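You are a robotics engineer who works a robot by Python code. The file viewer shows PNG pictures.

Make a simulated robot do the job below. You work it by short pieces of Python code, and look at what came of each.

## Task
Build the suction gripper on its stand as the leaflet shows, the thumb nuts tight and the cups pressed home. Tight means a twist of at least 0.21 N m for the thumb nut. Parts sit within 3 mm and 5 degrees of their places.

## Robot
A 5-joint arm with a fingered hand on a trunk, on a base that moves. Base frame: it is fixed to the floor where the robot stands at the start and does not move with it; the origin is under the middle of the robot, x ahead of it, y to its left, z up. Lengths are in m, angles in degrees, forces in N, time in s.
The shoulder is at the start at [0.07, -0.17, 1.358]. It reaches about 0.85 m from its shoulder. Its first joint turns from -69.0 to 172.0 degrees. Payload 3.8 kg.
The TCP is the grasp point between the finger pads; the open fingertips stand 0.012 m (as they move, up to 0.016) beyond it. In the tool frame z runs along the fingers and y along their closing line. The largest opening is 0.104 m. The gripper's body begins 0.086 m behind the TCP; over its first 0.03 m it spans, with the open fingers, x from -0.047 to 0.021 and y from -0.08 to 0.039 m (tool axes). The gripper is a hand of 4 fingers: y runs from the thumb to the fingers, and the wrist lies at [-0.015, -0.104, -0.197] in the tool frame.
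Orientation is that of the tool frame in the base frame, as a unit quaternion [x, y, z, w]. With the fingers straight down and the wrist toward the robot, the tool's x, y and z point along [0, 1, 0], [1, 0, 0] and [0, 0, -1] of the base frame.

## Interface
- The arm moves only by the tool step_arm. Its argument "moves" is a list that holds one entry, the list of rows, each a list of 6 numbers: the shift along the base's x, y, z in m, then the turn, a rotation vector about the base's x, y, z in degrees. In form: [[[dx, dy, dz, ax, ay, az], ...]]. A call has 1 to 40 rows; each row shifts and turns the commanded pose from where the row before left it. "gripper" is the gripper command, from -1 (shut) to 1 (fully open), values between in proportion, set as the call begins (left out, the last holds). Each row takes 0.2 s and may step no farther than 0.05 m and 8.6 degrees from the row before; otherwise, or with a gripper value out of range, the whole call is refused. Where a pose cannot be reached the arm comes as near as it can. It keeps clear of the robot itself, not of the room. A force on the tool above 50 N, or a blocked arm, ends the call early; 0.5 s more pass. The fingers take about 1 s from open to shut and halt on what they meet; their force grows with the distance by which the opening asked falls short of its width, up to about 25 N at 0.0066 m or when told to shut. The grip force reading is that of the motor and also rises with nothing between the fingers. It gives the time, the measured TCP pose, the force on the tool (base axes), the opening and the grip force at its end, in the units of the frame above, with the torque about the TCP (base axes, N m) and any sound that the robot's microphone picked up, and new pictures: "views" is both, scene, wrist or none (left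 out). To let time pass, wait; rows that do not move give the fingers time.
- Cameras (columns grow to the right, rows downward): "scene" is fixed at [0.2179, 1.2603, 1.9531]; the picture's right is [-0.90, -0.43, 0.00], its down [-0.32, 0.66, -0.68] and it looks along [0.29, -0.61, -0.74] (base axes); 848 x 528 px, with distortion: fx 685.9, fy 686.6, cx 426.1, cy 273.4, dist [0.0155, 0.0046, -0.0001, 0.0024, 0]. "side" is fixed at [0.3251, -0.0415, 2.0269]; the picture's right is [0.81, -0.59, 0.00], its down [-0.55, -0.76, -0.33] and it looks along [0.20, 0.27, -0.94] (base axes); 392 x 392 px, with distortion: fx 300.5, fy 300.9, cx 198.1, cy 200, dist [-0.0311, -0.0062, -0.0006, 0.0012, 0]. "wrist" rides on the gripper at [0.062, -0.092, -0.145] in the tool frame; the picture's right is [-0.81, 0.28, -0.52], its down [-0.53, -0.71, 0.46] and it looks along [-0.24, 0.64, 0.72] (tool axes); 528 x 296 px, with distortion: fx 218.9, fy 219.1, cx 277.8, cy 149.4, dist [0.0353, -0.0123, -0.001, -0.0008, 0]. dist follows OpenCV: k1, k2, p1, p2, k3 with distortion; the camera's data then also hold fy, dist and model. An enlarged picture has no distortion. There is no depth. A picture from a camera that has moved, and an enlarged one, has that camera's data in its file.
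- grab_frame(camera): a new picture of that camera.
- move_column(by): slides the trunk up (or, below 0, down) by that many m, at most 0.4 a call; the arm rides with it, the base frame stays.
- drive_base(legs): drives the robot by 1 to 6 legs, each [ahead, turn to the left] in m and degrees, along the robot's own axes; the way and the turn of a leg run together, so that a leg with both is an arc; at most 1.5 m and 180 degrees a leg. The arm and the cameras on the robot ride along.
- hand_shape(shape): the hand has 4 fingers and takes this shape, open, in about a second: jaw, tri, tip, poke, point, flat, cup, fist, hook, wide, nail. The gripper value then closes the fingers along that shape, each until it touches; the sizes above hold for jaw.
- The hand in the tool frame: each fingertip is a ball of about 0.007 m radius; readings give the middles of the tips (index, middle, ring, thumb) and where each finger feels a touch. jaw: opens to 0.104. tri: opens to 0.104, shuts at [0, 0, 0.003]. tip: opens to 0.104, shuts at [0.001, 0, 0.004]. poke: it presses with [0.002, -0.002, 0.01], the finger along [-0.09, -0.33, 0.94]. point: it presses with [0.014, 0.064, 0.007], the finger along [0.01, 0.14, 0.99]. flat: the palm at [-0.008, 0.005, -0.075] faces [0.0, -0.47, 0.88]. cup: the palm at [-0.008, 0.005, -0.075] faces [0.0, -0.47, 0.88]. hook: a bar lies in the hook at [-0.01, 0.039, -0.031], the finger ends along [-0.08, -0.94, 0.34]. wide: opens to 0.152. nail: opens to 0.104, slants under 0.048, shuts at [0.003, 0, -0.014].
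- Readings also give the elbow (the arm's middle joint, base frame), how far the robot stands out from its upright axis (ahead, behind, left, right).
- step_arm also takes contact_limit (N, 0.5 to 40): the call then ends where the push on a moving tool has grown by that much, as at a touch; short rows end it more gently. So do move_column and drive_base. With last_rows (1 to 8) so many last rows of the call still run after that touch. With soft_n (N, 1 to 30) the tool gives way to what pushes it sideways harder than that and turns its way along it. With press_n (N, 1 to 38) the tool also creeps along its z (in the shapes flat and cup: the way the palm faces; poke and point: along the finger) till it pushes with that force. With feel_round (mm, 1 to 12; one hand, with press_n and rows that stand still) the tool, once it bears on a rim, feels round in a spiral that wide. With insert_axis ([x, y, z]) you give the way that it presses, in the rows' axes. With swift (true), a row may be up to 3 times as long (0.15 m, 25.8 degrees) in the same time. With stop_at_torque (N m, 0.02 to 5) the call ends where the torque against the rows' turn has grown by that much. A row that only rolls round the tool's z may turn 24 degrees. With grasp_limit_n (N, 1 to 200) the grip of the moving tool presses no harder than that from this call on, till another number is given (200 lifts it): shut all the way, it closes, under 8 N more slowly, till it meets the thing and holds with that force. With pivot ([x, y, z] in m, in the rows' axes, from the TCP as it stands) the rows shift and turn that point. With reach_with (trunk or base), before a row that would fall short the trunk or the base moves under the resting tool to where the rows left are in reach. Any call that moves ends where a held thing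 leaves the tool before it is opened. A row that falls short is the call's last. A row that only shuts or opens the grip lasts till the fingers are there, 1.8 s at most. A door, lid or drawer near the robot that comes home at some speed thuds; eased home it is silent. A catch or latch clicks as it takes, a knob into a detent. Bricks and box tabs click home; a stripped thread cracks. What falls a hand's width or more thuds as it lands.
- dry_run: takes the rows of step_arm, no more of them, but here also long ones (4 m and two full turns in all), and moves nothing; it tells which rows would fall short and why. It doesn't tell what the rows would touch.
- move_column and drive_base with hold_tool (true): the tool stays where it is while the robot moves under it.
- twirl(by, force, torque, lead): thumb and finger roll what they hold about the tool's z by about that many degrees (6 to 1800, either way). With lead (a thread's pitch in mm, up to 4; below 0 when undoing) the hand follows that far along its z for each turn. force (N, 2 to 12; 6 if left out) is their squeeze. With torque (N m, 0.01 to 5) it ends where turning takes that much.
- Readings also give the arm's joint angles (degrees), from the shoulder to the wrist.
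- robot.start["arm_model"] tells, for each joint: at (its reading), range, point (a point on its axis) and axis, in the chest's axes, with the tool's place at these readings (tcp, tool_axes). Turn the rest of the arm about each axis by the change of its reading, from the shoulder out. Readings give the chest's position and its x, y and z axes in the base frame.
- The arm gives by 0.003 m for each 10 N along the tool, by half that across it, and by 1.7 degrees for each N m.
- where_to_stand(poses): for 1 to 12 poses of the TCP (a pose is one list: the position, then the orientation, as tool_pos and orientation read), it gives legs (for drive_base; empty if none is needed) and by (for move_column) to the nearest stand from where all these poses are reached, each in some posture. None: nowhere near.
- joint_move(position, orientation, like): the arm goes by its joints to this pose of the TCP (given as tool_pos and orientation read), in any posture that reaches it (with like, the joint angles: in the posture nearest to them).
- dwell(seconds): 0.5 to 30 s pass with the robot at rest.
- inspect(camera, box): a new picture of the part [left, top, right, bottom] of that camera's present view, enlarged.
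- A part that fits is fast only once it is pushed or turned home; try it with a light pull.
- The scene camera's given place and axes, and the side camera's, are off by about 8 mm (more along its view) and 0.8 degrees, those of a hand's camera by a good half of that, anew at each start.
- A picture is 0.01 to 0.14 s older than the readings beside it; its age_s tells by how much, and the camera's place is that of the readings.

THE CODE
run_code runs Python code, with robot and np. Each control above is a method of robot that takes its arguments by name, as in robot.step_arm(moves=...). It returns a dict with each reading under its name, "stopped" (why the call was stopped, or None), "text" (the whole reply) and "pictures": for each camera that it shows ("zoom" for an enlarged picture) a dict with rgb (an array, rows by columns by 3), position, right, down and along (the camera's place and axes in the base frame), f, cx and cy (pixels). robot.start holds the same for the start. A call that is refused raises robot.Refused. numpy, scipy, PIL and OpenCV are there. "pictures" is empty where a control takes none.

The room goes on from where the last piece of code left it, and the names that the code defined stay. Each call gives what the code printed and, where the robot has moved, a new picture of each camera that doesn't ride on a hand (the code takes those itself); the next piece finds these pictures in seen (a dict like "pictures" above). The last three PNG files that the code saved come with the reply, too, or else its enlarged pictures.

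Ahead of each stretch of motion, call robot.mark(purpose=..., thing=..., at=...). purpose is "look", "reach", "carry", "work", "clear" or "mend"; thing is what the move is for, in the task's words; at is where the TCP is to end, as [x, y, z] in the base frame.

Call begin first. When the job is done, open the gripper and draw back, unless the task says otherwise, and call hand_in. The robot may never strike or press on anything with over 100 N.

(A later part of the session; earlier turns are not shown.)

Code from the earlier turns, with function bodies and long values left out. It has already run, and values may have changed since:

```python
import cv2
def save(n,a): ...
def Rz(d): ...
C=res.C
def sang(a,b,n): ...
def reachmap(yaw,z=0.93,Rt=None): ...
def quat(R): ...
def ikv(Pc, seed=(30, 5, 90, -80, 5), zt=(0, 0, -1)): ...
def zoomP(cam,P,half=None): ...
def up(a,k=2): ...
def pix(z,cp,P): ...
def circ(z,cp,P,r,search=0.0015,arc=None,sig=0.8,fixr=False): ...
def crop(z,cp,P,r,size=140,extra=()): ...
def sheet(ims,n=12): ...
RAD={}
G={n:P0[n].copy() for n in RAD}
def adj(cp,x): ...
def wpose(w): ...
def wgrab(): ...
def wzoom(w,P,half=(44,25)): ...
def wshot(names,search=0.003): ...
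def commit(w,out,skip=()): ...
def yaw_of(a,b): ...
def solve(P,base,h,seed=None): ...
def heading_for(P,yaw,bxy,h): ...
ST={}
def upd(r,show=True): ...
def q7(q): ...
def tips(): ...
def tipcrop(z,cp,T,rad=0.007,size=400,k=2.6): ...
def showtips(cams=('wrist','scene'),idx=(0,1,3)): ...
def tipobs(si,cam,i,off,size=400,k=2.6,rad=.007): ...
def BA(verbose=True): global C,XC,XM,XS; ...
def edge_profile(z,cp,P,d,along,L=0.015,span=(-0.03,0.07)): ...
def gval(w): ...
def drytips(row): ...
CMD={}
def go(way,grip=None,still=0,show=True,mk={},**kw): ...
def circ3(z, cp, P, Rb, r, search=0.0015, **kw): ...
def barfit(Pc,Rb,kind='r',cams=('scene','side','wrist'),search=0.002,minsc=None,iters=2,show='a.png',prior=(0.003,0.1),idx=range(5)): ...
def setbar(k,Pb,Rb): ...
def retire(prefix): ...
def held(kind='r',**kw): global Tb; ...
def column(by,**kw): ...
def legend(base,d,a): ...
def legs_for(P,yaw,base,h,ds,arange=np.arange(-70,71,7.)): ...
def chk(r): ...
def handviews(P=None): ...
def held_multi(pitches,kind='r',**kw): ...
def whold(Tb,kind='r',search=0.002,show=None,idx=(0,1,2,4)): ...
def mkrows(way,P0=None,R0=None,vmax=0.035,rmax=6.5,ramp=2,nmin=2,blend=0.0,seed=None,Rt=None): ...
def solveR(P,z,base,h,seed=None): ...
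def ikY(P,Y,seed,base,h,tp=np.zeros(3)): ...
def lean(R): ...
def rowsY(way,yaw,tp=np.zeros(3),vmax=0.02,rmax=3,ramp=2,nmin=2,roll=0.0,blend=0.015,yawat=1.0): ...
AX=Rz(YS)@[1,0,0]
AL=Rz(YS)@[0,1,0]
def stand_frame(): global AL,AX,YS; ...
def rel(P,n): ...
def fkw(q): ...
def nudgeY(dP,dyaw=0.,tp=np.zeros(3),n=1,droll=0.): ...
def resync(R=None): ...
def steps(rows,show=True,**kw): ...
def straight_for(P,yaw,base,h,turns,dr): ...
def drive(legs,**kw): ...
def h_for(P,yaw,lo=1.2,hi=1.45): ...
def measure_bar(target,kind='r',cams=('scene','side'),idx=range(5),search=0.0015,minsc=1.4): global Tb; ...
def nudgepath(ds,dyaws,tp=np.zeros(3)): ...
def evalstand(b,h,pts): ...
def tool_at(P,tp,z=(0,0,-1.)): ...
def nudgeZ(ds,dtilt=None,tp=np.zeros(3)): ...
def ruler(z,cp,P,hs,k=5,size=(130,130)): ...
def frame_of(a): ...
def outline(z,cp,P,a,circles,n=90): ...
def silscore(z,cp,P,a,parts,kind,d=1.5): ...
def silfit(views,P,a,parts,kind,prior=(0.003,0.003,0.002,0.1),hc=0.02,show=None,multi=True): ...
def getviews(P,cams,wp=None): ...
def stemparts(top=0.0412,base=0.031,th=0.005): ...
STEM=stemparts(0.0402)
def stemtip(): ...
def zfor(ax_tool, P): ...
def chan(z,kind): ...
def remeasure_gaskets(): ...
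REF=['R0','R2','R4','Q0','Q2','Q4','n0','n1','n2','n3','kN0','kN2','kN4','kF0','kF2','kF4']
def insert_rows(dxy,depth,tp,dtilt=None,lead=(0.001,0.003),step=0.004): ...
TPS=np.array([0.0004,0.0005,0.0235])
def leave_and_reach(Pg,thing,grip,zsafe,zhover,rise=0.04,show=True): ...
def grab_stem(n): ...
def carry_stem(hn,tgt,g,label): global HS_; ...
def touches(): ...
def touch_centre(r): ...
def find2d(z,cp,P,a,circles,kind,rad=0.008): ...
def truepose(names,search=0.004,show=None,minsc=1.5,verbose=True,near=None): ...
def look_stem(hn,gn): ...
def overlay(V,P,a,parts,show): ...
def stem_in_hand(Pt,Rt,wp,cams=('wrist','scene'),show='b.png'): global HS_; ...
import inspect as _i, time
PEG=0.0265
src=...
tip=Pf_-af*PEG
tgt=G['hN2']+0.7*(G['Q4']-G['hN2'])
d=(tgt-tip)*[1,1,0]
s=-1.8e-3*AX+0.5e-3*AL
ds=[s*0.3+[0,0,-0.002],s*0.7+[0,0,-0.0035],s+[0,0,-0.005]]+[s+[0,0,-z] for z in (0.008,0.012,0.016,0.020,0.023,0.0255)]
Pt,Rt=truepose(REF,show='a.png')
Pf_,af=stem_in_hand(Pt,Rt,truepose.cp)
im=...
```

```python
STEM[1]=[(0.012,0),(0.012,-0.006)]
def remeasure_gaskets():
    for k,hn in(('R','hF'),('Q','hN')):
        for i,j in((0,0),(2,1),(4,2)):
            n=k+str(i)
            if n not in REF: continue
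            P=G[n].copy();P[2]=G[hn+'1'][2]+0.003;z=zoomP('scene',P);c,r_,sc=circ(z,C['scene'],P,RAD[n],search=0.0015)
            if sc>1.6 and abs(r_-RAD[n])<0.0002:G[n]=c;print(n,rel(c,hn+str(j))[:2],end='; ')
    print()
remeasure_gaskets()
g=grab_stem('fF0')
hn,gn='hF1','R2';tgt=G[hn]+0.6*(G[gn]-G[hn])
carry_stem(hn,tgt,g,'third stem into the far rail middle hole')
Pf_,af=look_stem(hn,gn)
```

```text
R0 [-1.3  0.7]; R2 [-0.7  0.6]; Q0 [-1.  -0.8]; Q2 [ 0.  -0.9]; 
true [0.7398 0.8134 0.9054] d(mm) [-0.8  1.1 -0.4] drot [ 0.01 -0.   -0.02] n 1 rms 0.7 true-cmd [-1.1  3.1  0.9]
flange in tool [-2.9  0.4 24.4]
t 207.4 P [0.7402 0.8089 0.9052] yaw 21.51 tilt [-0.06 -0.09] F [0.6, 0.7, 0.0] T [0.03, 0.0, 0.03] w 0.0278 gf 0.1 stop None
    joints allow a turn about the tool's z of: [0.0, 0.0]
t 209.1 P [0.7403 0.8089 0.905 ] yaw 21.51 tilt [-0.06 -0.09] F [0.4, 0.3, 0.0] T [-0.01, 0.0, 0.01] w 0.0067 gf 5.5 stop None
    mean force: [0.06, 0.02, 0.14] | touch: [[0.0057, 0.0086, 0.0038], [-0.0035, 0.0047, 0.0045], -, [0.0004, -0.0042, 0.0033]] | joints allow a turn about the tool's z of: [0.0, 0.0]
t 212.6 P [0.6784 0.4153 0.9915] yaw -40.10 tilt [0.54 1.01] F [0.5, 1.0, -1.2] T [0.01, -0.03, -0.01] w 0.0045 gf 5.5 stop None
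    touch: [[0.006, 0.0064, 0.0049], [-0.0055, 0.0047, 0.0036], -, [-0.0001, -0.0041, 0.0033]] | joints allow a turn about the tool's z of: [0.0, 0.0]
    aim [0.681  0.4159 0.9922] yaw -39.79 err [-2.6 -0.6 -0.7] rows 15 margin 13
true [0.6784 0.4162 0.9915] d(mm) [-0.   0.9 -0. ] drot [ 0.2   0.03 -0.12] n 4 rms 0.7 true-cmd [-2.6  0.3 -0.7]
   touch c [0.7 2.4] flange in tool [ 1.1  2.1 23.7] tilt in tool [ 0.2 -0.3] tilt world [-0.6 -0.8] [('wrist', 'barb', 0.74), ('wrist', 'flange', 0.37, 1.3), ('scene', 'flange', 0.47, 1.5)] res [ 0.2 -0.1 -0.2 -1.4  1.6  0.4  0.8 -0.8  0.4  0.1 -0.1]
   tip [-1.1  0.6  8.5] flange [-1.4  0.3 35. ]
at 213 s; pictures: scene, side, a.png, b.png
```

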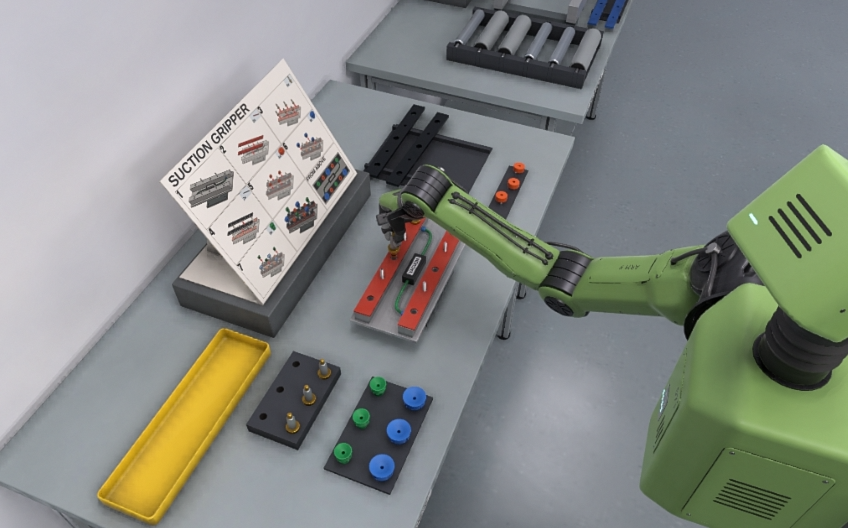

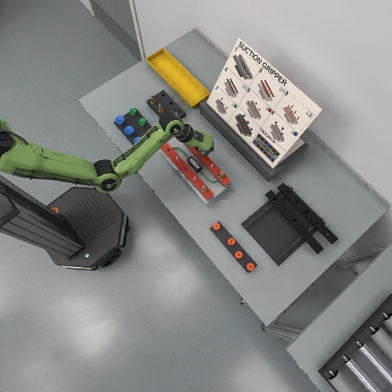

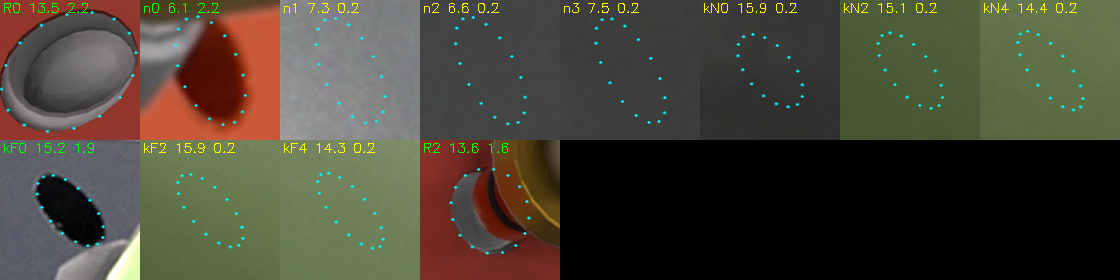

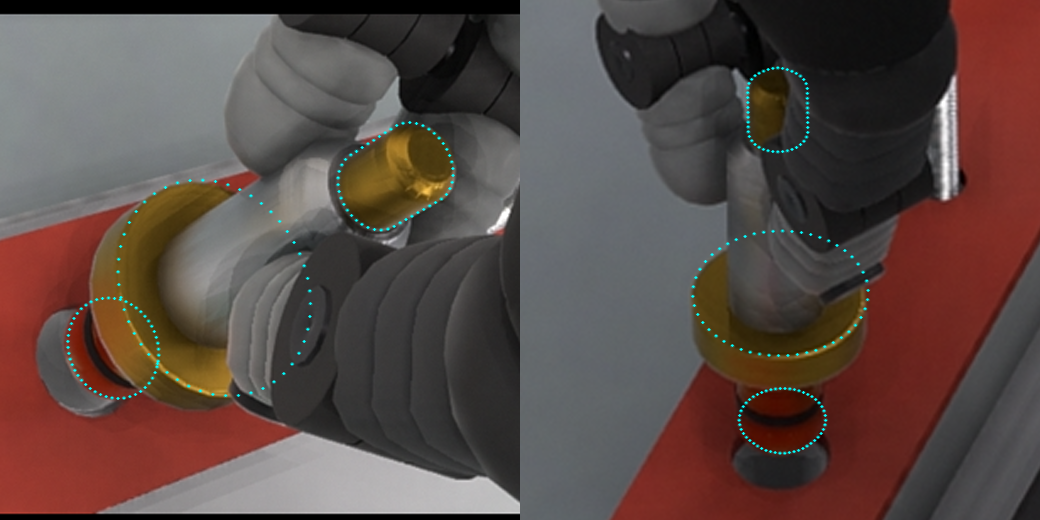

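```python
def seat_stem(hn,gn,tgt,Pf_,af):
    tip=Pf_-af*PEG;d=(tgt-tip)*[1,1,0];depth=Pf_[2]-G[hn][2]-0.009+0.0025
    z0=ST['P'][2]
    r=steps(insert_rows(d,depth,stemtip()),contact_limit=4)
    print('   went down',round((z0-ST['P'][2])*1e3,1),'of',round((depth-0.0025)*1e3,1))
    REF.remove(gn)
    Pt,Rt=truepose(REF,show=None);P2,a2=stem_in_hand(Pt,Rt,truepose.cp);e=rel(P2,hn);print('flange',e)
    return e[2]<11.5 and z0-ST['P'][2]>depth-0.0055
ok=seat_stem(hn,gn,tgt,Pf_,af);print(ok)
```

```text
t 214.6 P [0.6798 0.4162 0.9666] yaw -38.92 tilt [0.48 1.12] F [0.7, -1.7, 2.0] T [-0.03, 0.0, -0.01] w 0.0036 gf 5.9 stop None
    touch: [[0.0062, 0.0064, 0.0029], [-0.0054, 0.0051, 0.0053], -, [-0.0003, -0.0053, 0.0026]] | joints allow a turn about the tool's z of: [0.0, 0.0]
   went down 24.9 of 26.0
true [0.6784 0.4187 0.9663] d(mm) [-1.4  2.5 -0.3] drot [ 0.05  0.04 -0.11] n 2 rms 1.2 true-cmd [-3.3  3.1  2.7]
   touch c [0.8 1.7] flange in tool [ 0.5  3.5 23.2] tilt in tool [ 1.7 -1. ] tilt world [-0.2  0.8] [('wrist', 'barb', 0.67), ('wrist', 'flange', 0.32, 1.7), ('scene', 'barb', 0.48), ('scene', 'flange', 0.38, 2.0)] res [-0.4 -0.1 -0.5  1.3  0.6 -0.2 -0.3 -1.5  0.4  2.3  0.2  0.6 -0.4]
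flange [-0.6  1.3 10.4]
True
at 215 s; pictures: scene, side, b.png
```

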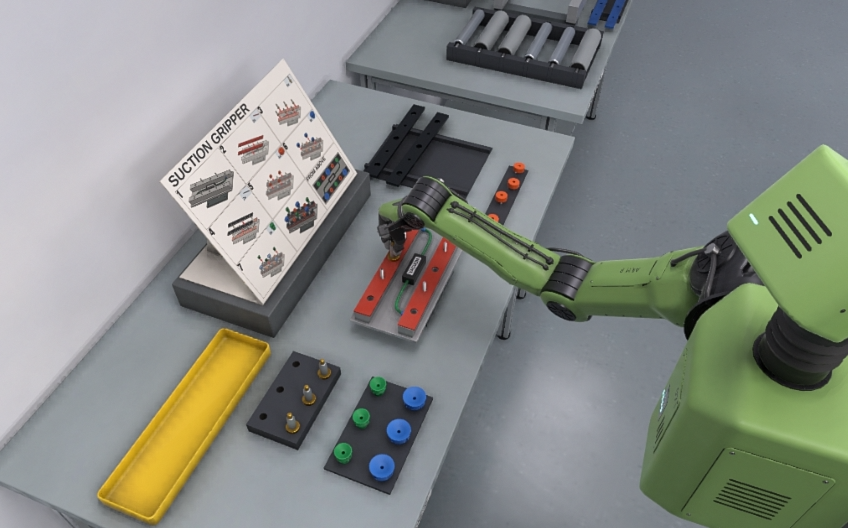

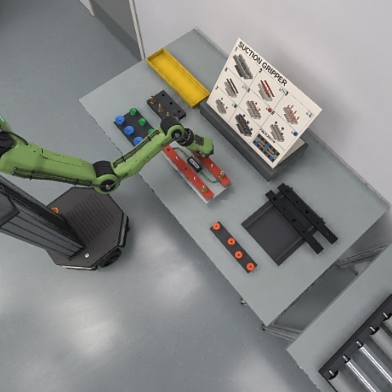

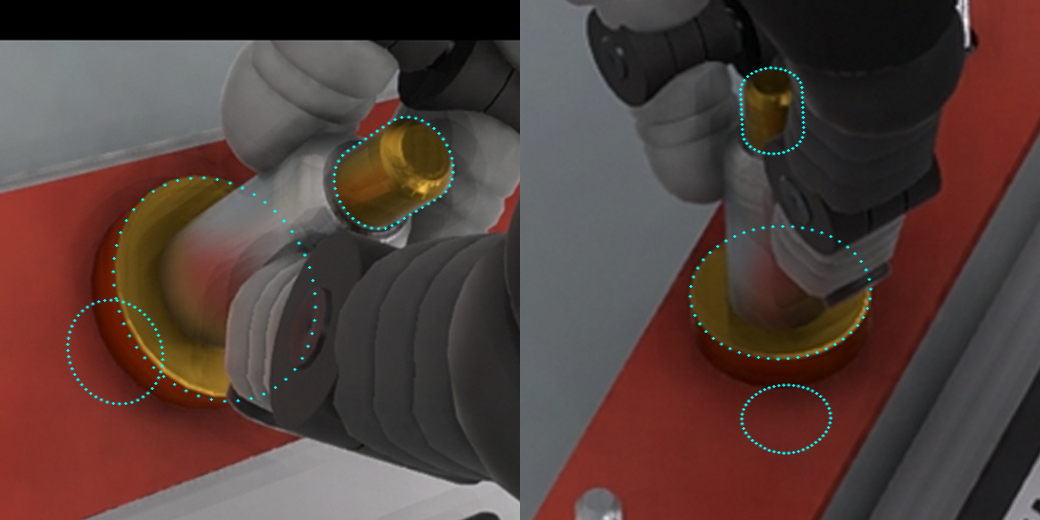

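```python
def check_stems(hns,show='c.png'):
    ims=[]
    for hn in hns:
        P0=G[hn]+[0,0,0.009];V=getviews(P0+[0,0,.015],('scene','side'))
        Pp,aa=silfit(V,P0,np.array([0,0,1.]),STEM,'brass',show=True);print(hn,rel(Pp,hn),np.degrees(aa[:2]).round(1),[float(s) for s in silfit.sc]);ims.append(cv2.resize(silfit.im,None,fx=.6,fy=.6,interpolation=cv2.INTER_AREA))
    if show: save(show,np.vstack(ims))
leave_and_reach(tool_at(G['fN2'],TPS),('stem in the far rail middle hole','fourth stem'),0.028,1.01,0.955)
check_stems(['hF1']);remeasure_gaskets()
g=grab_stem('fN2')
hn,gn='hN1','Q2';tgt=G[hn]+0.6*(G[gn]-G[hn])
carry_stem(hn,tgt,g,'fourth stem into the near rail middle hole')
Pf_,af=look_stem(hn,gn)
```

```text
t 216.0 P [0.6805 0.4156 0.9647] yaw -38.92 tilt [0.48 1.12] F [-0.9, 0.2, -0.1] T [0.04, 0.0, -0.02] w 0.0273 gf 0.0 stop None
    mean force: [0.36, -0.35, 0.94] | joints allow a turn about the tool's z of: [0.0, 0.0]
t 218.5 P [0.6883 0.686  0.9046] yaw 7.54 tilt [0. 0.] F [-1.2, 0.5, 0.0] T [0.0, -0.01, 0.01] w 0.0273 gf 0.0 stop None
    joints allow a turn about the tool's z of: [0.0, 0.0]
    aim [0.6888 0.6868 0.9045] yaw 7.74 err [-0.5 -0.8  0.1] rows 10 margin 22
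hF1 [0.2 0.4 9.3] [-0.4  0.4] [1.01, 1.07]
Q2 [ 0.  -0.9]; 
true [0.6876 0.6874 0.9045] d(mm) [-0.7  1.4 -0.1] drot [ 0.02  0.01 -0.  ] n 2 rms 0.7 true-cmd [-1.3  0.6  0. ]
flange in tool [-0.4  1.7 23.5]
t 219.8 P [0.6882 0.6857 0.9046] yaw 7.54 tilt [-0.09  0.08] F [-0.3, 0.3, 0.5] T [-0.03, 0.0, 0.01] w 0.0053 gf 5.5 stop None
    mean force: [-0.15, -0.02, 0.1] | touch: [[0.0048, 0.0045, 0.0043], [-0.0048, 0.0064, 0.004], -, [-0.001, -0.0055, 0.0024]] | joints allow a turn about the tool's z of: [0.0, 0.0]
t 223.0 P [0.5897 0.4089 0.9905] yaw -51.93 tilt [0.71 1.09] F [0.2, -0.1, -0.7] T [0.01, -0.01, 0.0] w 0.006 gf 5.6 stop None
    touch: [[0.0038, 0.0053, 0.004], [-0.0059, 0.0069, 0.0029], -, [-0.0005, -0.0065, 0.0034]] | joints allow a turn about the tool's z of: [0.0, 0.0]
    aim [0.5916 0.4092 0.9913] yaw -51.68 err [-1.9 -0.3 -0.8] rows 14 margin 11
true [0.5884 0.4117 0.9906] d(mm) [-1.3  2.8  0.1] drot [ 0.05  0.08 -0.02] n 8 rms 0.9 true-cmd [-3.2  2.6 -0.6]
   touch c [-1.7  0.8] flange in tool [-0.8  4.7 23.4] tilt in tool [-2.9 -1. ] tilt world [-3.6 -2.1] [('wrist', 'barb', 0.72), ('wrist', 'flange', 0.34, 0.9), ('scene', 'flange', 0.5, 1.3)] res [-0.2  0.1  0.5  1.6 -1.3 -0.3 -0.1  5.9  0.3 -1.  -0.4]
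   tip [ 0. -1.  8.] flange [-1.7 -1.9 34.4]
at 223 s; pictures: scene, side, c.png, a.png, b.png
```

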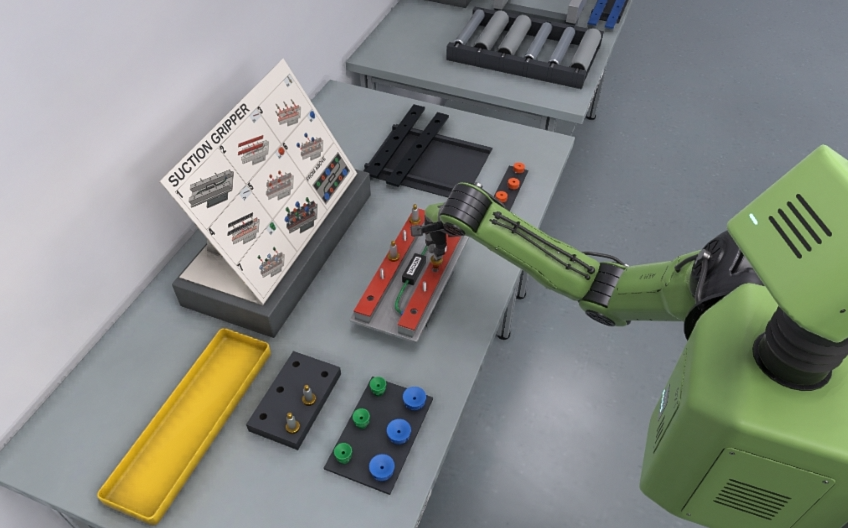

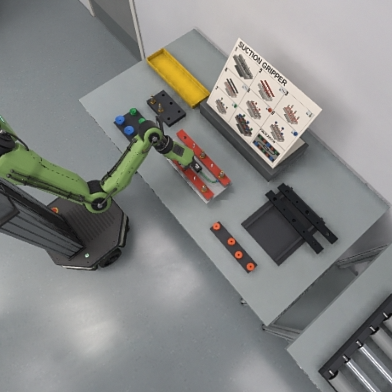

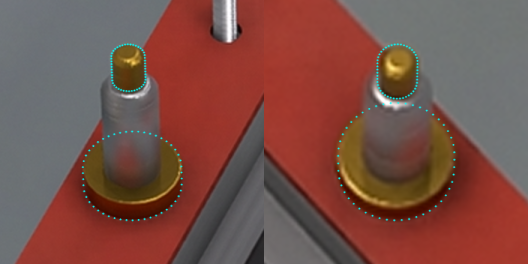

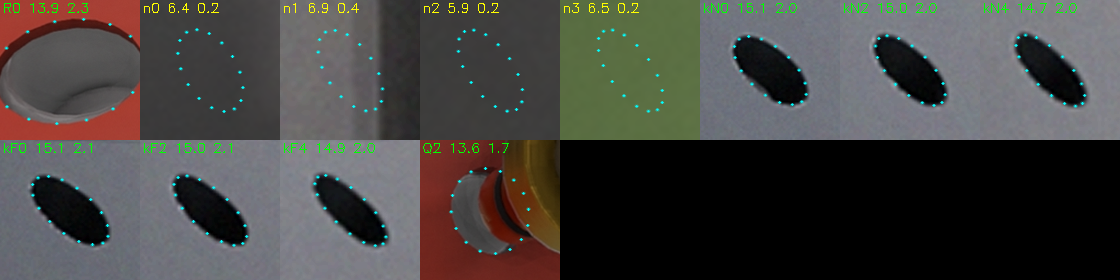

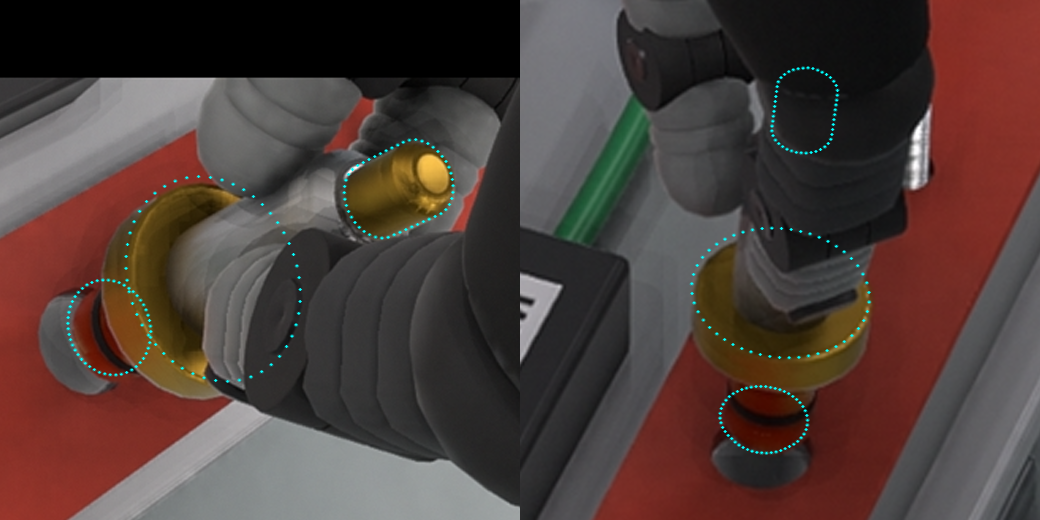

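```python
ok=seat_stem(hn,gn,tgt+0.0008*AX,Pf_,af);print(ok)
```

```text
t 225.2 P [0.5914 0.4098 0.9651] yaw -50.01 tilt [0.63 0.96] F [1.0, 0.7, 1.5] T [-0.02, -0.01, -0.02] w 0.0072 gf 6.5 stop None
    touch: [[0.0051, 0.0048, 0.0045], [-0.0058, 0.0067, 0.0033], -, [-0.001, -0.0054, 0.0025]] | joints allow a turn about the tool's z of: [0.0, 0.0]
   went down 25.4 of 25.4
true [0.5901 0.4117 0.9649] d(mm) [-1.3  1.9 -0.2] drot [ 0.08  0.06 -0.07] n 8 rms 0.7 true-cmd [-2.1  2.1  1.6]
   touch c [-1.   1.6] flange in tool [-0.7  2.1 21.3] tilt in tool [-1.6 -0.4] tilt world [-2.1 -1.7] [('wrist', 'barb', 0.72), ('wrist', 'flange', 0.31, 1.4), ('scene', 'flange', 0.44, 2.0)] res [-0.1  0.  -0.9  0.6  0.2 -1.6 -0.2  0.7 -0.4 -0.6 -0.2]
flange [-1.3  0.1 10.8]
True
at 225 s; pictures: scene, side, b.png
```

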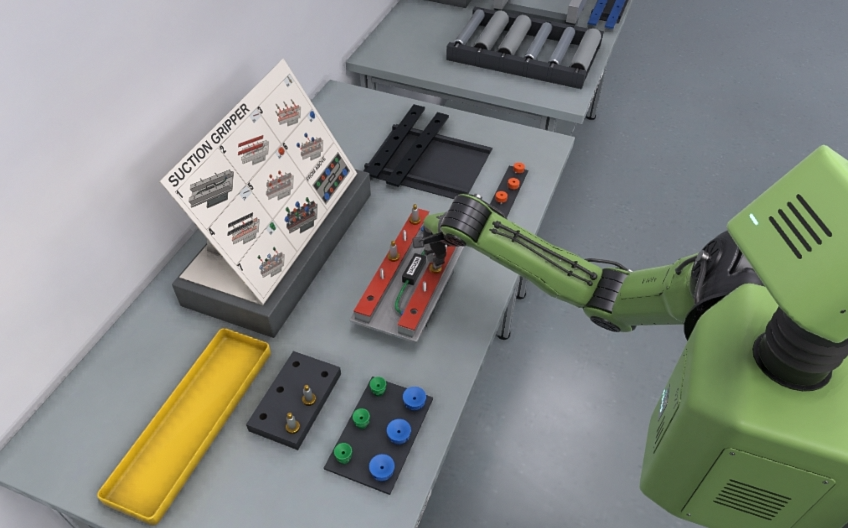

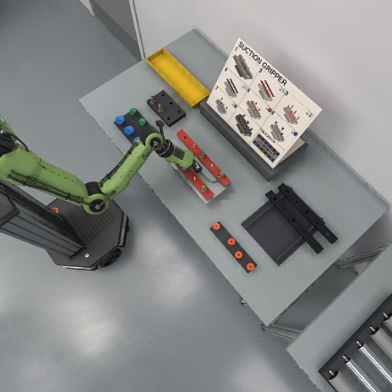

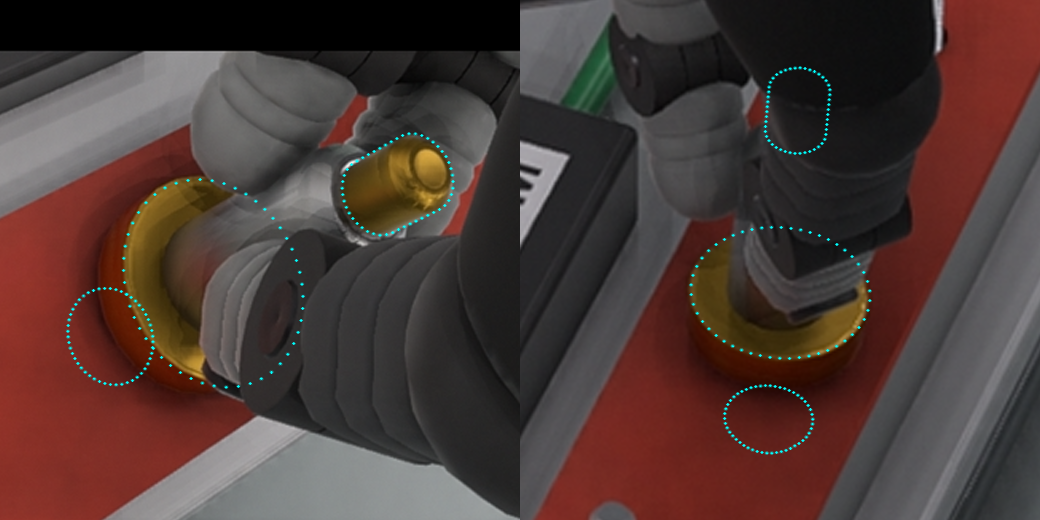

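```python
leave_and_reach(tool_at(G['fN1'],TPS),('stem in the near rail middle hole','fifth stem'),0.028,1.01,0.955)
check_stems(['hN1']);remeasure_gaskets()
g=grab_stem('fN1')
hn,gn='hF0','R0';tgt=G[hn]+0.6*(G[gn]-G[hn])
carry_stem(hn,tgt,g,'fifth stem into the far rail left hole')
Pf_,af=look_stem(hn,gn)
```

```text
t 226.6 P [0.5912 0.4097 0.965 ] yaw -49.97 tilt [0.63 0.96] F [-0.5, 0.4, 0.4] T [0.01, 0.01, -0.01] w 0.0282 gf 0.0 stop None
    mean force: [0.11, 0.0, 0.59] | joints allow a turn about the tool's z of: [0.0, 0.0]
t 229.5 P [0.6844 0.7471 0.9055] yaw 16.83 tilt [0.16 0.02] F [0.8, 0.7, -0.7] T [-0.01, -0.04, 0.01] w 0.0286 gf 0.1 stop None
    joints allow a turn about the tool's z of: [0.0, 0.0]
    aim [0.6849 0.7466 0.9044] yaw 16.67 err [-0.5  0.5  1.1] rows 13 margin 16
hN1 [-0.3 -0.4  9.3] [-0.1  0.4] [0.98, 1.03]
Q0 [-1.  -0.8]; 
true [0.6833 0.7474 0.9059] d(mm) [-1.1  0.3  0.4] drot [ 0.01  0.01 -0.07] n 2 rms 0.6 true-cmd [-1.6  0.9  1.5]
flange in tool [-0.9  1.7 25. ]
t 231.2 P [0.6848 0.7472 0.9057] yaw 16.83 tilt [0.16 0.02] F [0.9, 0.8, -0.9] T [-0.04, 0.0, 0.01] w 0.0065 gf 5.9 stop None
    mean force: [0.21, -0.11, -0.08] | touch: [[0.005, 0.0024, 0.0043], [-0.0063, 0.0058, 0.0041], -, [0.0003, -0.0065, 0.0026]] | joints allow a turn about the tool's z of: [0.0, 0.0]
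t 234.0 P [0.6721 0.5307 0.995 ] yaw -20.93 tilt [-0.08  1.33] F [-0.1, 0.0, -0.6] T [-0.01, -0.01, 0.0] w 0.0047 gf 5.6 stop None
    touch: [[0.0042, 0.0035, 0.0033], [-0.0059, 0.0054, 0.0034], -, [0.0002, -0.0059, 0.0036]] | joints allow a turn about the tool's z of: [0.0, 0.0]
    aim [0.6733 0.5303 0.9927] yaw -20.90 err [-1.2  0.4  2.3] rows 11 margin 16
true [0.6709 0.5317 0.9944] d(mm) [-1.2  1.  -0.6] drot [0.01 0.01 0.  ] n 1 rms 0.8 true-cmd [-2.3  1.5  1.7]
   touch c [-1.7  0.4] flange in tool [-3.1  0.6 24.4] tilt in tool [ 0.9 -0.8] tilt world [-0.3 -0.2] [('wrist', 'barb', 0.7), ('wrist', 'flange', 0.37, 1.2), ('scene', 'barb', 0.81), ('scene', 'flange', 0.45, 1.6)] res [-1.3  0.3 -1.  -0.1 -0.  -2.3  0.3 -0.7 -1.8 -0.2  0.6  0.3 -0.3]
   tip [-4.4 -1.1 10.7] flange [-4.6 -1.2 37.2]
at 234 s; pictures: scene, side, c.png, a.png, b.png
```

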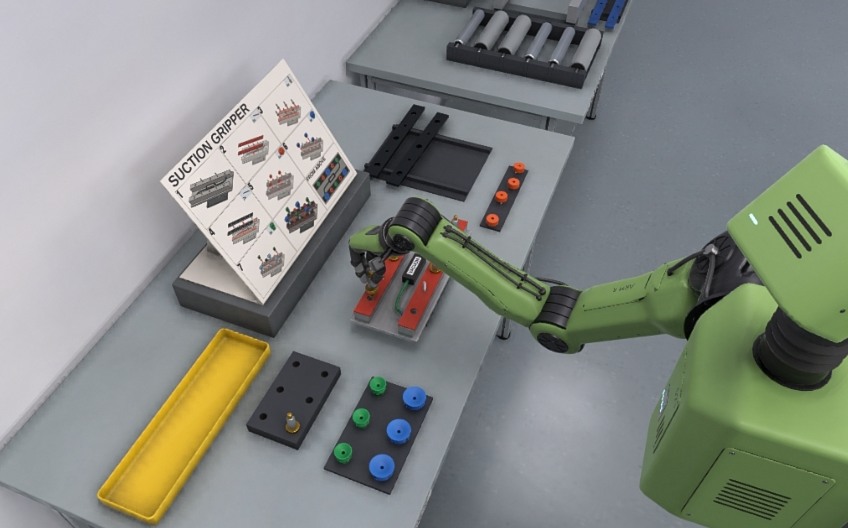

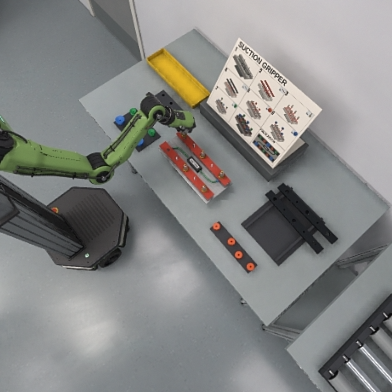

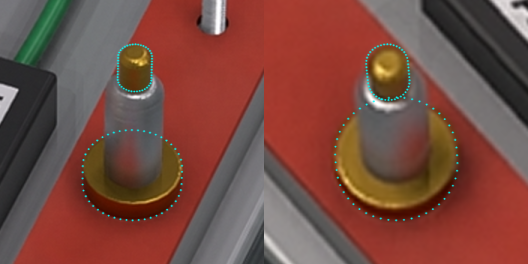

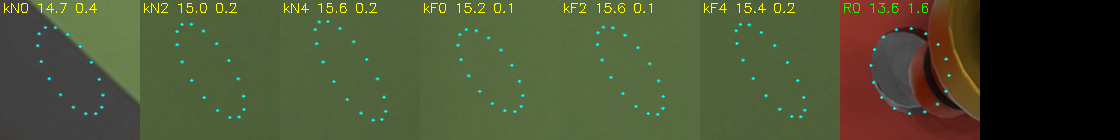

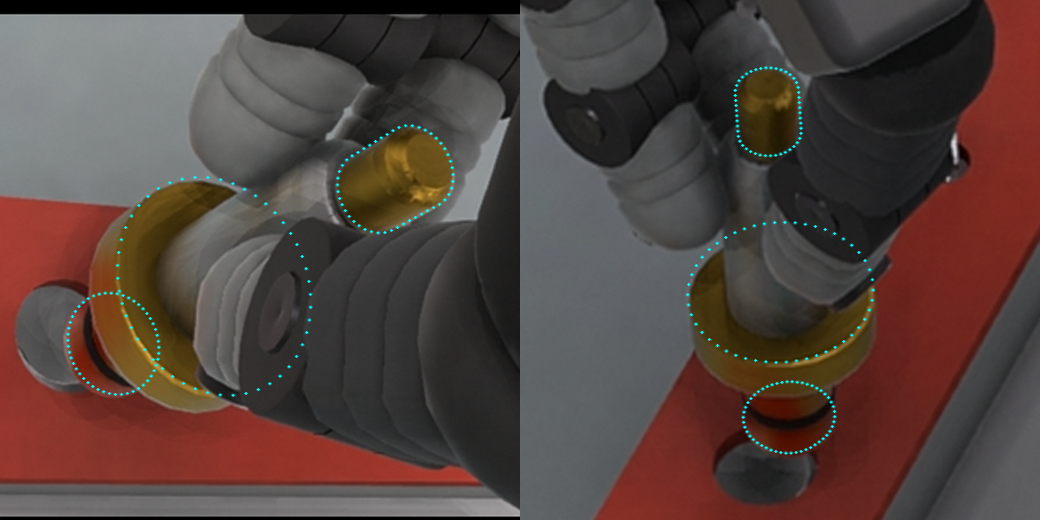

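```python
def place_stem(hn,gn,tgt,Pf_,af):
    tip=Pf_-af*PEG;d=(tgt-tip)*[1,1,0]
    if np.linalg.norm(d)>0.002:
        dz=max(0.001,tip[2]-G[hn][2]-0.006)
        chk(steps(nudgeZ([d*0.6+[0,0,-dz*.45],d+[0,0,-dz]],None,stemtip()),contact_limit=4))
        Pf_,af=look_stem(hn,gn);tip=Pf_-af*PEG;d=(tgt-tip)*[1,1,0]
        if np.linalg.norm(d)>0.0022: return False,Pf_,af
    return seat_stem(hn,gn,tgt,Pf_,af),Pf_,af
ok,Pf_,af=place_stem(hn,gn,tgt,Pf_,af);print(ok)
```

```text
t 234.8 P [0.6744 0.5321 0.9889] yaw -20.36 tilt [-0.02  1.24] F [0.2, 0.1, 0.3] T [0.02, 0.0, 0.02] w 0.0047 gf 5.9 stop None
    touch: [[0.0038, 0.0041, 0.004], [-0.0064, 0.0055, 0.0035], -, [0.0004, -0.0066, 0.0029]] | joints allow a turn about the tool's z of: [0.0, 0.0]
true [0.6735 0.5332 0.9883] d(mm) [-0.9  1.1 -0.6] drot [ 0.01  0.01 -0.  ] n 1 rms 0.7 true-cmd [-3.2  1.2  0.2]
   touch c [-1.8  0.1] flange in tool [-2.   0.8 22.2] tilt in tool [ 0.9 -1.4] tilt world [-1.   0.1] [('wrist', 'barb', 0.71), ('wrist', 'flange', 0.34, 1.1), ('scene', 'barb', 0.82), ('scene', 'flange', 0.47, 1.6)] res [-1.  -0.2  0.3  1.   0.8 -1.  -1.1  0.1  0.1  0.3 -0.1  0.3 -0.5]
   tip [-0.8  0.9  6.8] flange [-1.2  0.9 33.3]
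t 237.2 P [0.6758 0.532  0.9665] yaw -19.95 tilt [0.22 1.28] F [0.4, 0.6, 0.6] T [-0.02, -0.03, -0.02] w 0.0047 gf 7.4 stop stopped in row 8: the force on the tool changed by as much as was asked; the commanded pose now lies on the row's line, as far along as the tool got
    touch: [[0.0043, 0.0035, 0.0038], [-0.0065, 0.0061, 0.0039], -, [0.0002, -0.0065, 0.0027]] | joints allow a turn about the tool's z of: [0.0, 0.0] | stopped in row 8: the force on the tool changed by as much as was asked; the commanded pose now lies on the row's line, as far along as the tool got
   went down 22.4 of 24.3
true [0.6758 0.532  0.9665] d(mm) [0. 0. 0.] drot [0. 0. 0.] n 0 rms 0.0 true-cmd [-0.3  0.1  1.5]
   touch c [-2.   0.4] flange in tool [-2.8  0.7 25.3] tilt in tool [ 1.7 -0.2] tilt world [0.1 0.4] [('wrist', 'barb', 0.71), ('wrist', 'flange', 0.33, 1.4), ('scene', 'barb', 0.84), ('scene', 'flange', 0.4, 1.9)] res [-1.3  0.4 -1.3  1.   0.  -4.8 -0.4 -5.2 -0.3  0.4  1.   0.6 -0.1]
flange [ 0.8 -1.   8.4]
True
at 246 s; pictures: scene, side, a.png, b.png
```

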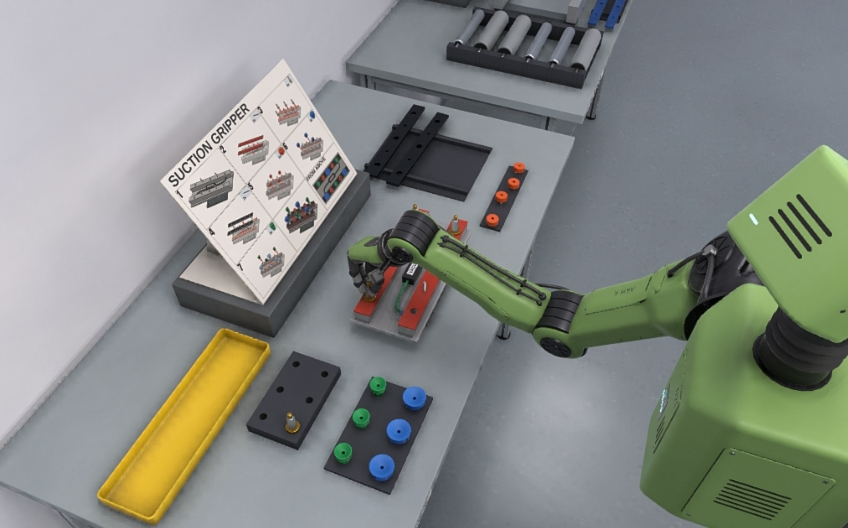

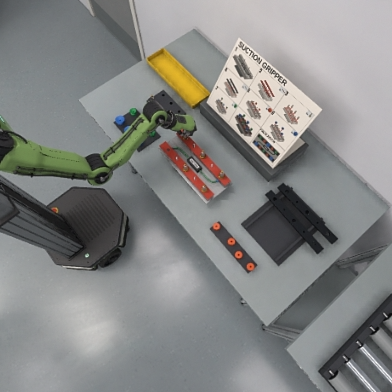

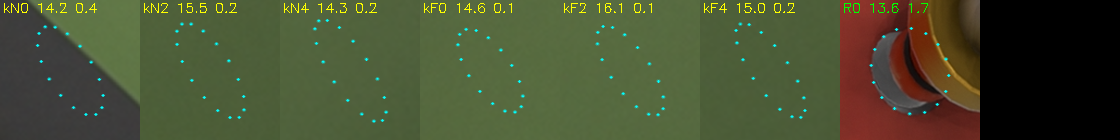

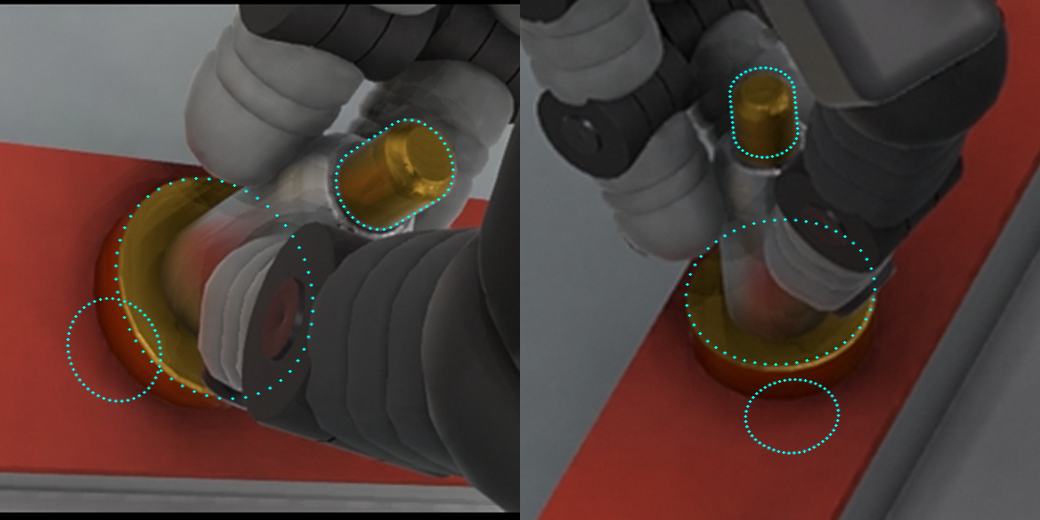

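```python
leave_and_reach(tool_at(G['fN0'],TPS),('stem in the far rail left hole','sixth stem'),0.028,1.01,0.955)
check_stems(['hF0']);remeasure_gaskets()
g=grab_stem('fN0')
hn,gn='hN0','Q0';tgt=G[hn]+0.6*(G[gn]-G[hn])
carry_stem(hn,tgt+0.0015*AX,g,'sixth stem into the near rail left hole')
Pf_,af=look_stem(hn,gn)
```

```text
t 248.3 P [0.6759 0.5314 0.9657] yaw -19.95 tilt [0.22 1.28] F [0.6, -0.1, 0.6] T [0.0, -0.01, 0.0] w 0.0278 gf 0.1 stop None
    mean force: [0.15, 0.07, 0.1] | joints allow a turn about the tool's z of: [0.0, 0.0]
t 250.8 P [0.6836 0.8081 0.9036] yaw 25.32 tilt [-0.04  0.16] F [0.2, 0.6, -0.4] T [0.02, 0.01, -0.01] w 0.0278 gf 0.1 stop None
    joints allow a turn about the tool's z of: [0.0, 0.0]
    aim [0.6811 0.8063 0.9045] yaw 25.22 err [ 2.5  1.8 -0.9] rows 10 margin 11
hF0 [0.1 0.6 9.3] [-0.4  0.4] [1.02, 1.1]
Q0 [-1.  -0.8]; 
true [0.6836 0.8081 0.9036] d(mm) [0. 0. 0.] drot [0. 0. 0.] n 0 rms 0.0 true-cmd [ 2.5  1.8 -0.9]
flange in tool [-0.2 -2.6 22.6]
t 251.4 P [0.6799 0.8059 0.9038] yaw 25.32 tilt [-0.04  0.16] F [-0.3, -0.2, 0.1] T [0.0, -0.02, 0.02] w 0.0278 gf 0.2 stop None
    joints allow a turn about the tool's z of: [0.0, 0.0]
t 253.1 P [0.6802 0.8062 0.9035] yaw 25.32 tilt [-0.04  0.16] F [0.6, 0.9, -0.1] T [0.04, -0.04, -0.03] w 0.0068 gf 5.5 stop None
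    mean force: [0.25, -0.02, 0.09] | touch: [[0.004, 0.0038, 0.004], [-0.0047, 0.0064, 0.0058], -, [-0.0003, -0.0067, 0.002]] | joints allow a turn about the tool's z of: [0.0, 0.0]
t 256.8 P [0.582  0.5249 0.9927] yaw -26.24 tilt [0.08 1.4 ] F [-0.7, 0.3, 0.2] T [-0.03, 0.0, -0.03] w 0.0068 gf 5.6 stop None
    touch: [[0.0041, 0.0041, 0.0044], [-0.0059, 0.0046, 0.004], -, [-0.0007, -0.0067, 0.0022]] | joints allow a turn about the tool's z of: [0.0, 0.0]
    aim [0.5851 0.5237 0.9903] yaw -26.10 err [-3.1  1.2  2.4] rows 13 margin 11
true [0.582  0.5249 0.9927] d(mm) [0. 0. 0.] drot [0. 0. 0.] n 0 rms 0.0 true-cmd [-3.1  1.2  2.4]
   touch c [-1.1 -0.1] flange in tool [-2.3  0.7 21.1] tilt in tool [ 2.4 -1.1] tilt world [-0.   1.3] [('wrist', 'barb', 0.7), ('wrist', 'flange', 0.32, 1.1), ('scene', 'barb', 0.81), ('scene', 'flange', 0.42, 1.6)] res [ -2.7   0.2  -4.3   0.7   0.4 -10.9  -0.1  -8.1  -0.6   0.6  -0.5   0.8  -0.4]
   tip [-3.4 -2.1 12.3] flange [-3.4 -1.5 38.8]
at 257 s; pictures: scene, side, c.png, a.png, b.png
```

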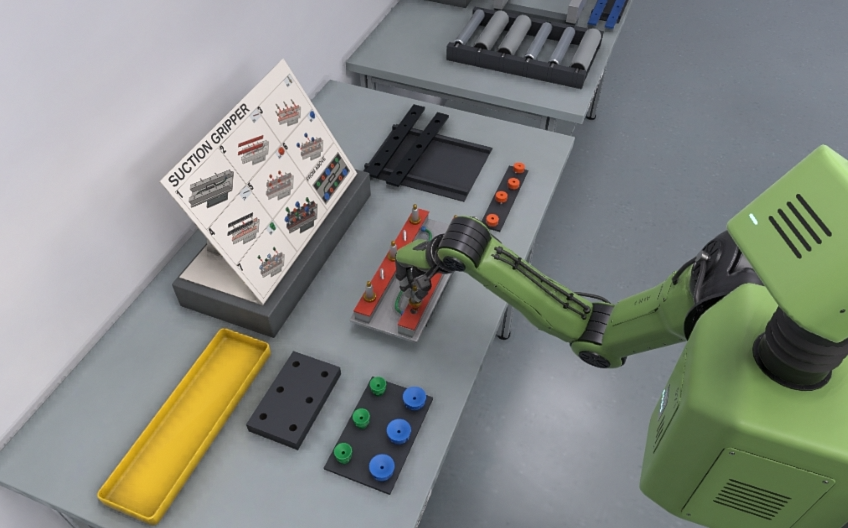

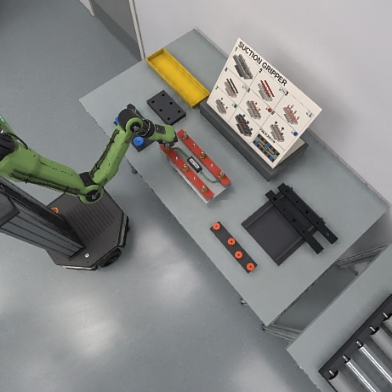

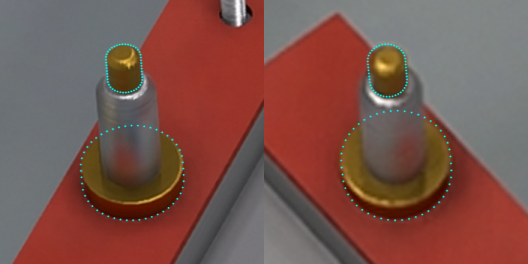

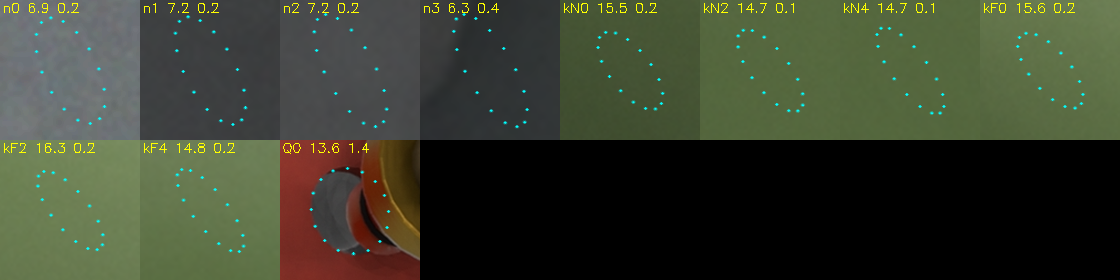

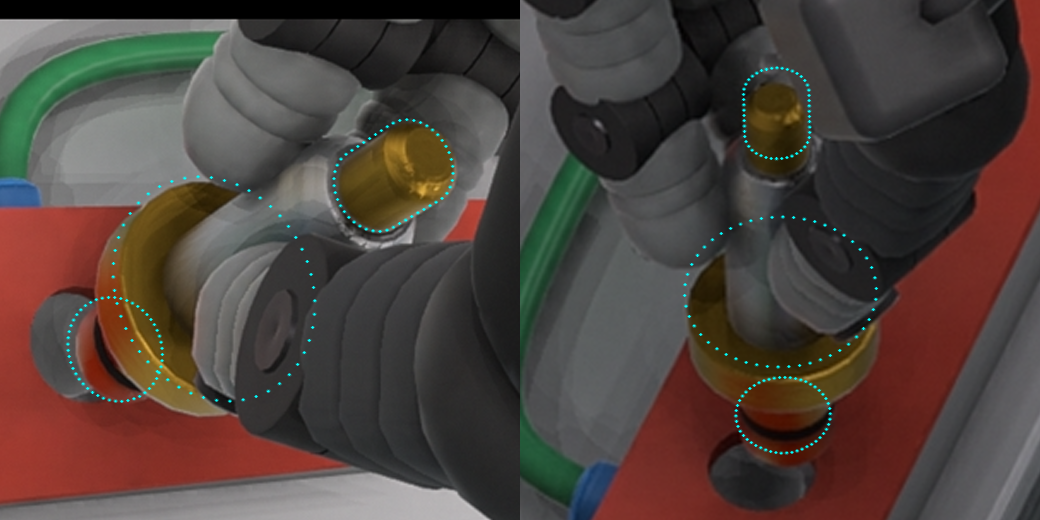

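```python
def look_stem(hn,gn):
    Pt,Rt=truepose([n for n in REF if n!=gn],show='a.png',near=gn,minsc=1.15);wp=truepose.cp
    Pf_,af=stem_in_hand(Pt,Rt,wp);print('   tip',rel(Pf_-af*PEG,hn),'flange',rel(Pf_,hn));return Pf_,af
Pf_,af=look_stem(hn,gn)
```

```text
true [0.5812 0.5269 0.992 ] d(mm) [-0.8  2.  -0.7] drot [0.02 0.01 0.  ] n 1 rms 1.0 true-cmd [-3.9  3.2  1.7]
   touch c [-1.1 -0.1] flange in tool [-2.5  0.6 20.2] tilt in tool [ 2.9 -1.5] tilt world [-0.1  1.9] [('wrist', 'barb', 0.7), ('wrist', 'flange', 0.31, 1.1), ('scene', 'barb', 0.8), ('scene', 'flange', 0.41, 1.6)] res [-0.6 -0.4 -1.2  0.3  1.  -0.3  0.  -0.8 -0.8  0.3 -0.8  1.  -0.5]
   tip [-4.2 -0.4 12.5] flange [-4.2  0.4 39. ]
at 257 s; pictures: a.png, b.png
```

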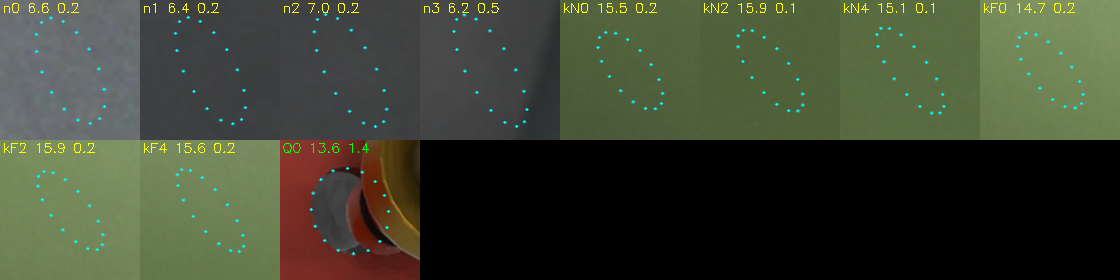

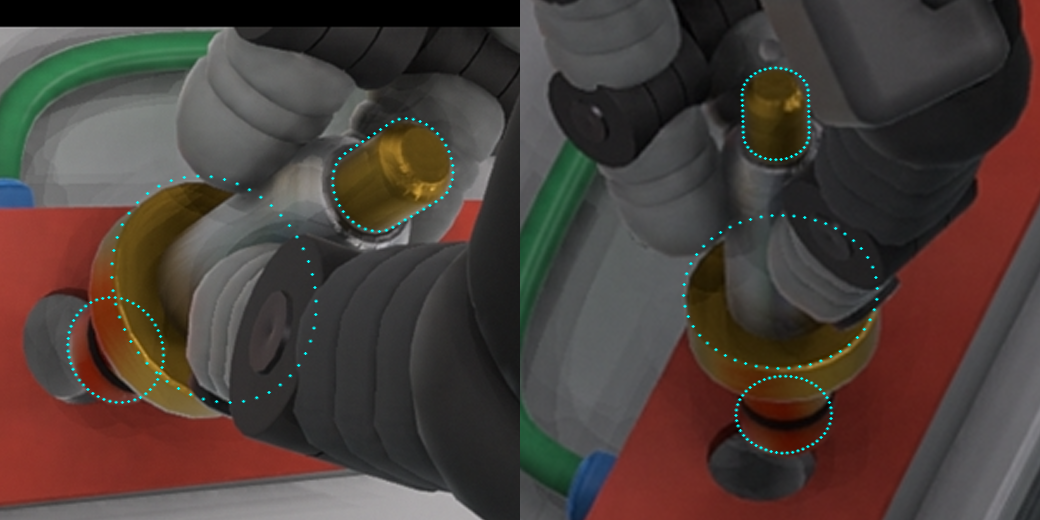

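```python
ok,Pf_,af=place_stem(hn,gn,tgt,Pf_+[0,0,-0.001],af);print(ok)
```

```text
t 257.7 P [0.5891 0.5258 0.985 ] yaw -25.73 tilt [-0.05  1.59] F [-0.1, 0.6, -0.9] T [0.0, 0.05, -0.04] w 0.0068 gf 5.2 stop None
    touch: [[0.0036, 0.0049, 0.0035], [-0.0059, 0.0054, 0.0038], -, [-0.0014, -0.0075, 0.0019]] | joints allow a turn about the tool's z of: [0.0, 0.0]
true [0.5879 0.5261 0.9846] d(mm) [-1.2  0.3 -0.4] drot [ 0.01  0.01 -0.  ] n 1 rms 0.6 true-cmd [-0.7  2.3 -0.1]
   touch c [-1.4 -0.2] flange in tool [-2.8  0.3 21.3] tilt in tool [ 2.7 -1.4] tilt world [-0.   1.5] [('wrist', 'barb', 0.73), ('wrist', 'flange', 0.34, 1.1), ('scene', 'barb', 0.81), ('scene', 'flange', 0.41, 1.6)] res [-0.2 -1.2 -0.7 -0.2  1.8  0.2  0.3 -0.3 -0.9  0.  -0.4  1.  -0.5]
   tip [ 1.9 -1.5  4. ] flange [ 2.  -0.8 30.5]
False
at 258 s; pictures: scene, side, a.png, b.png
```

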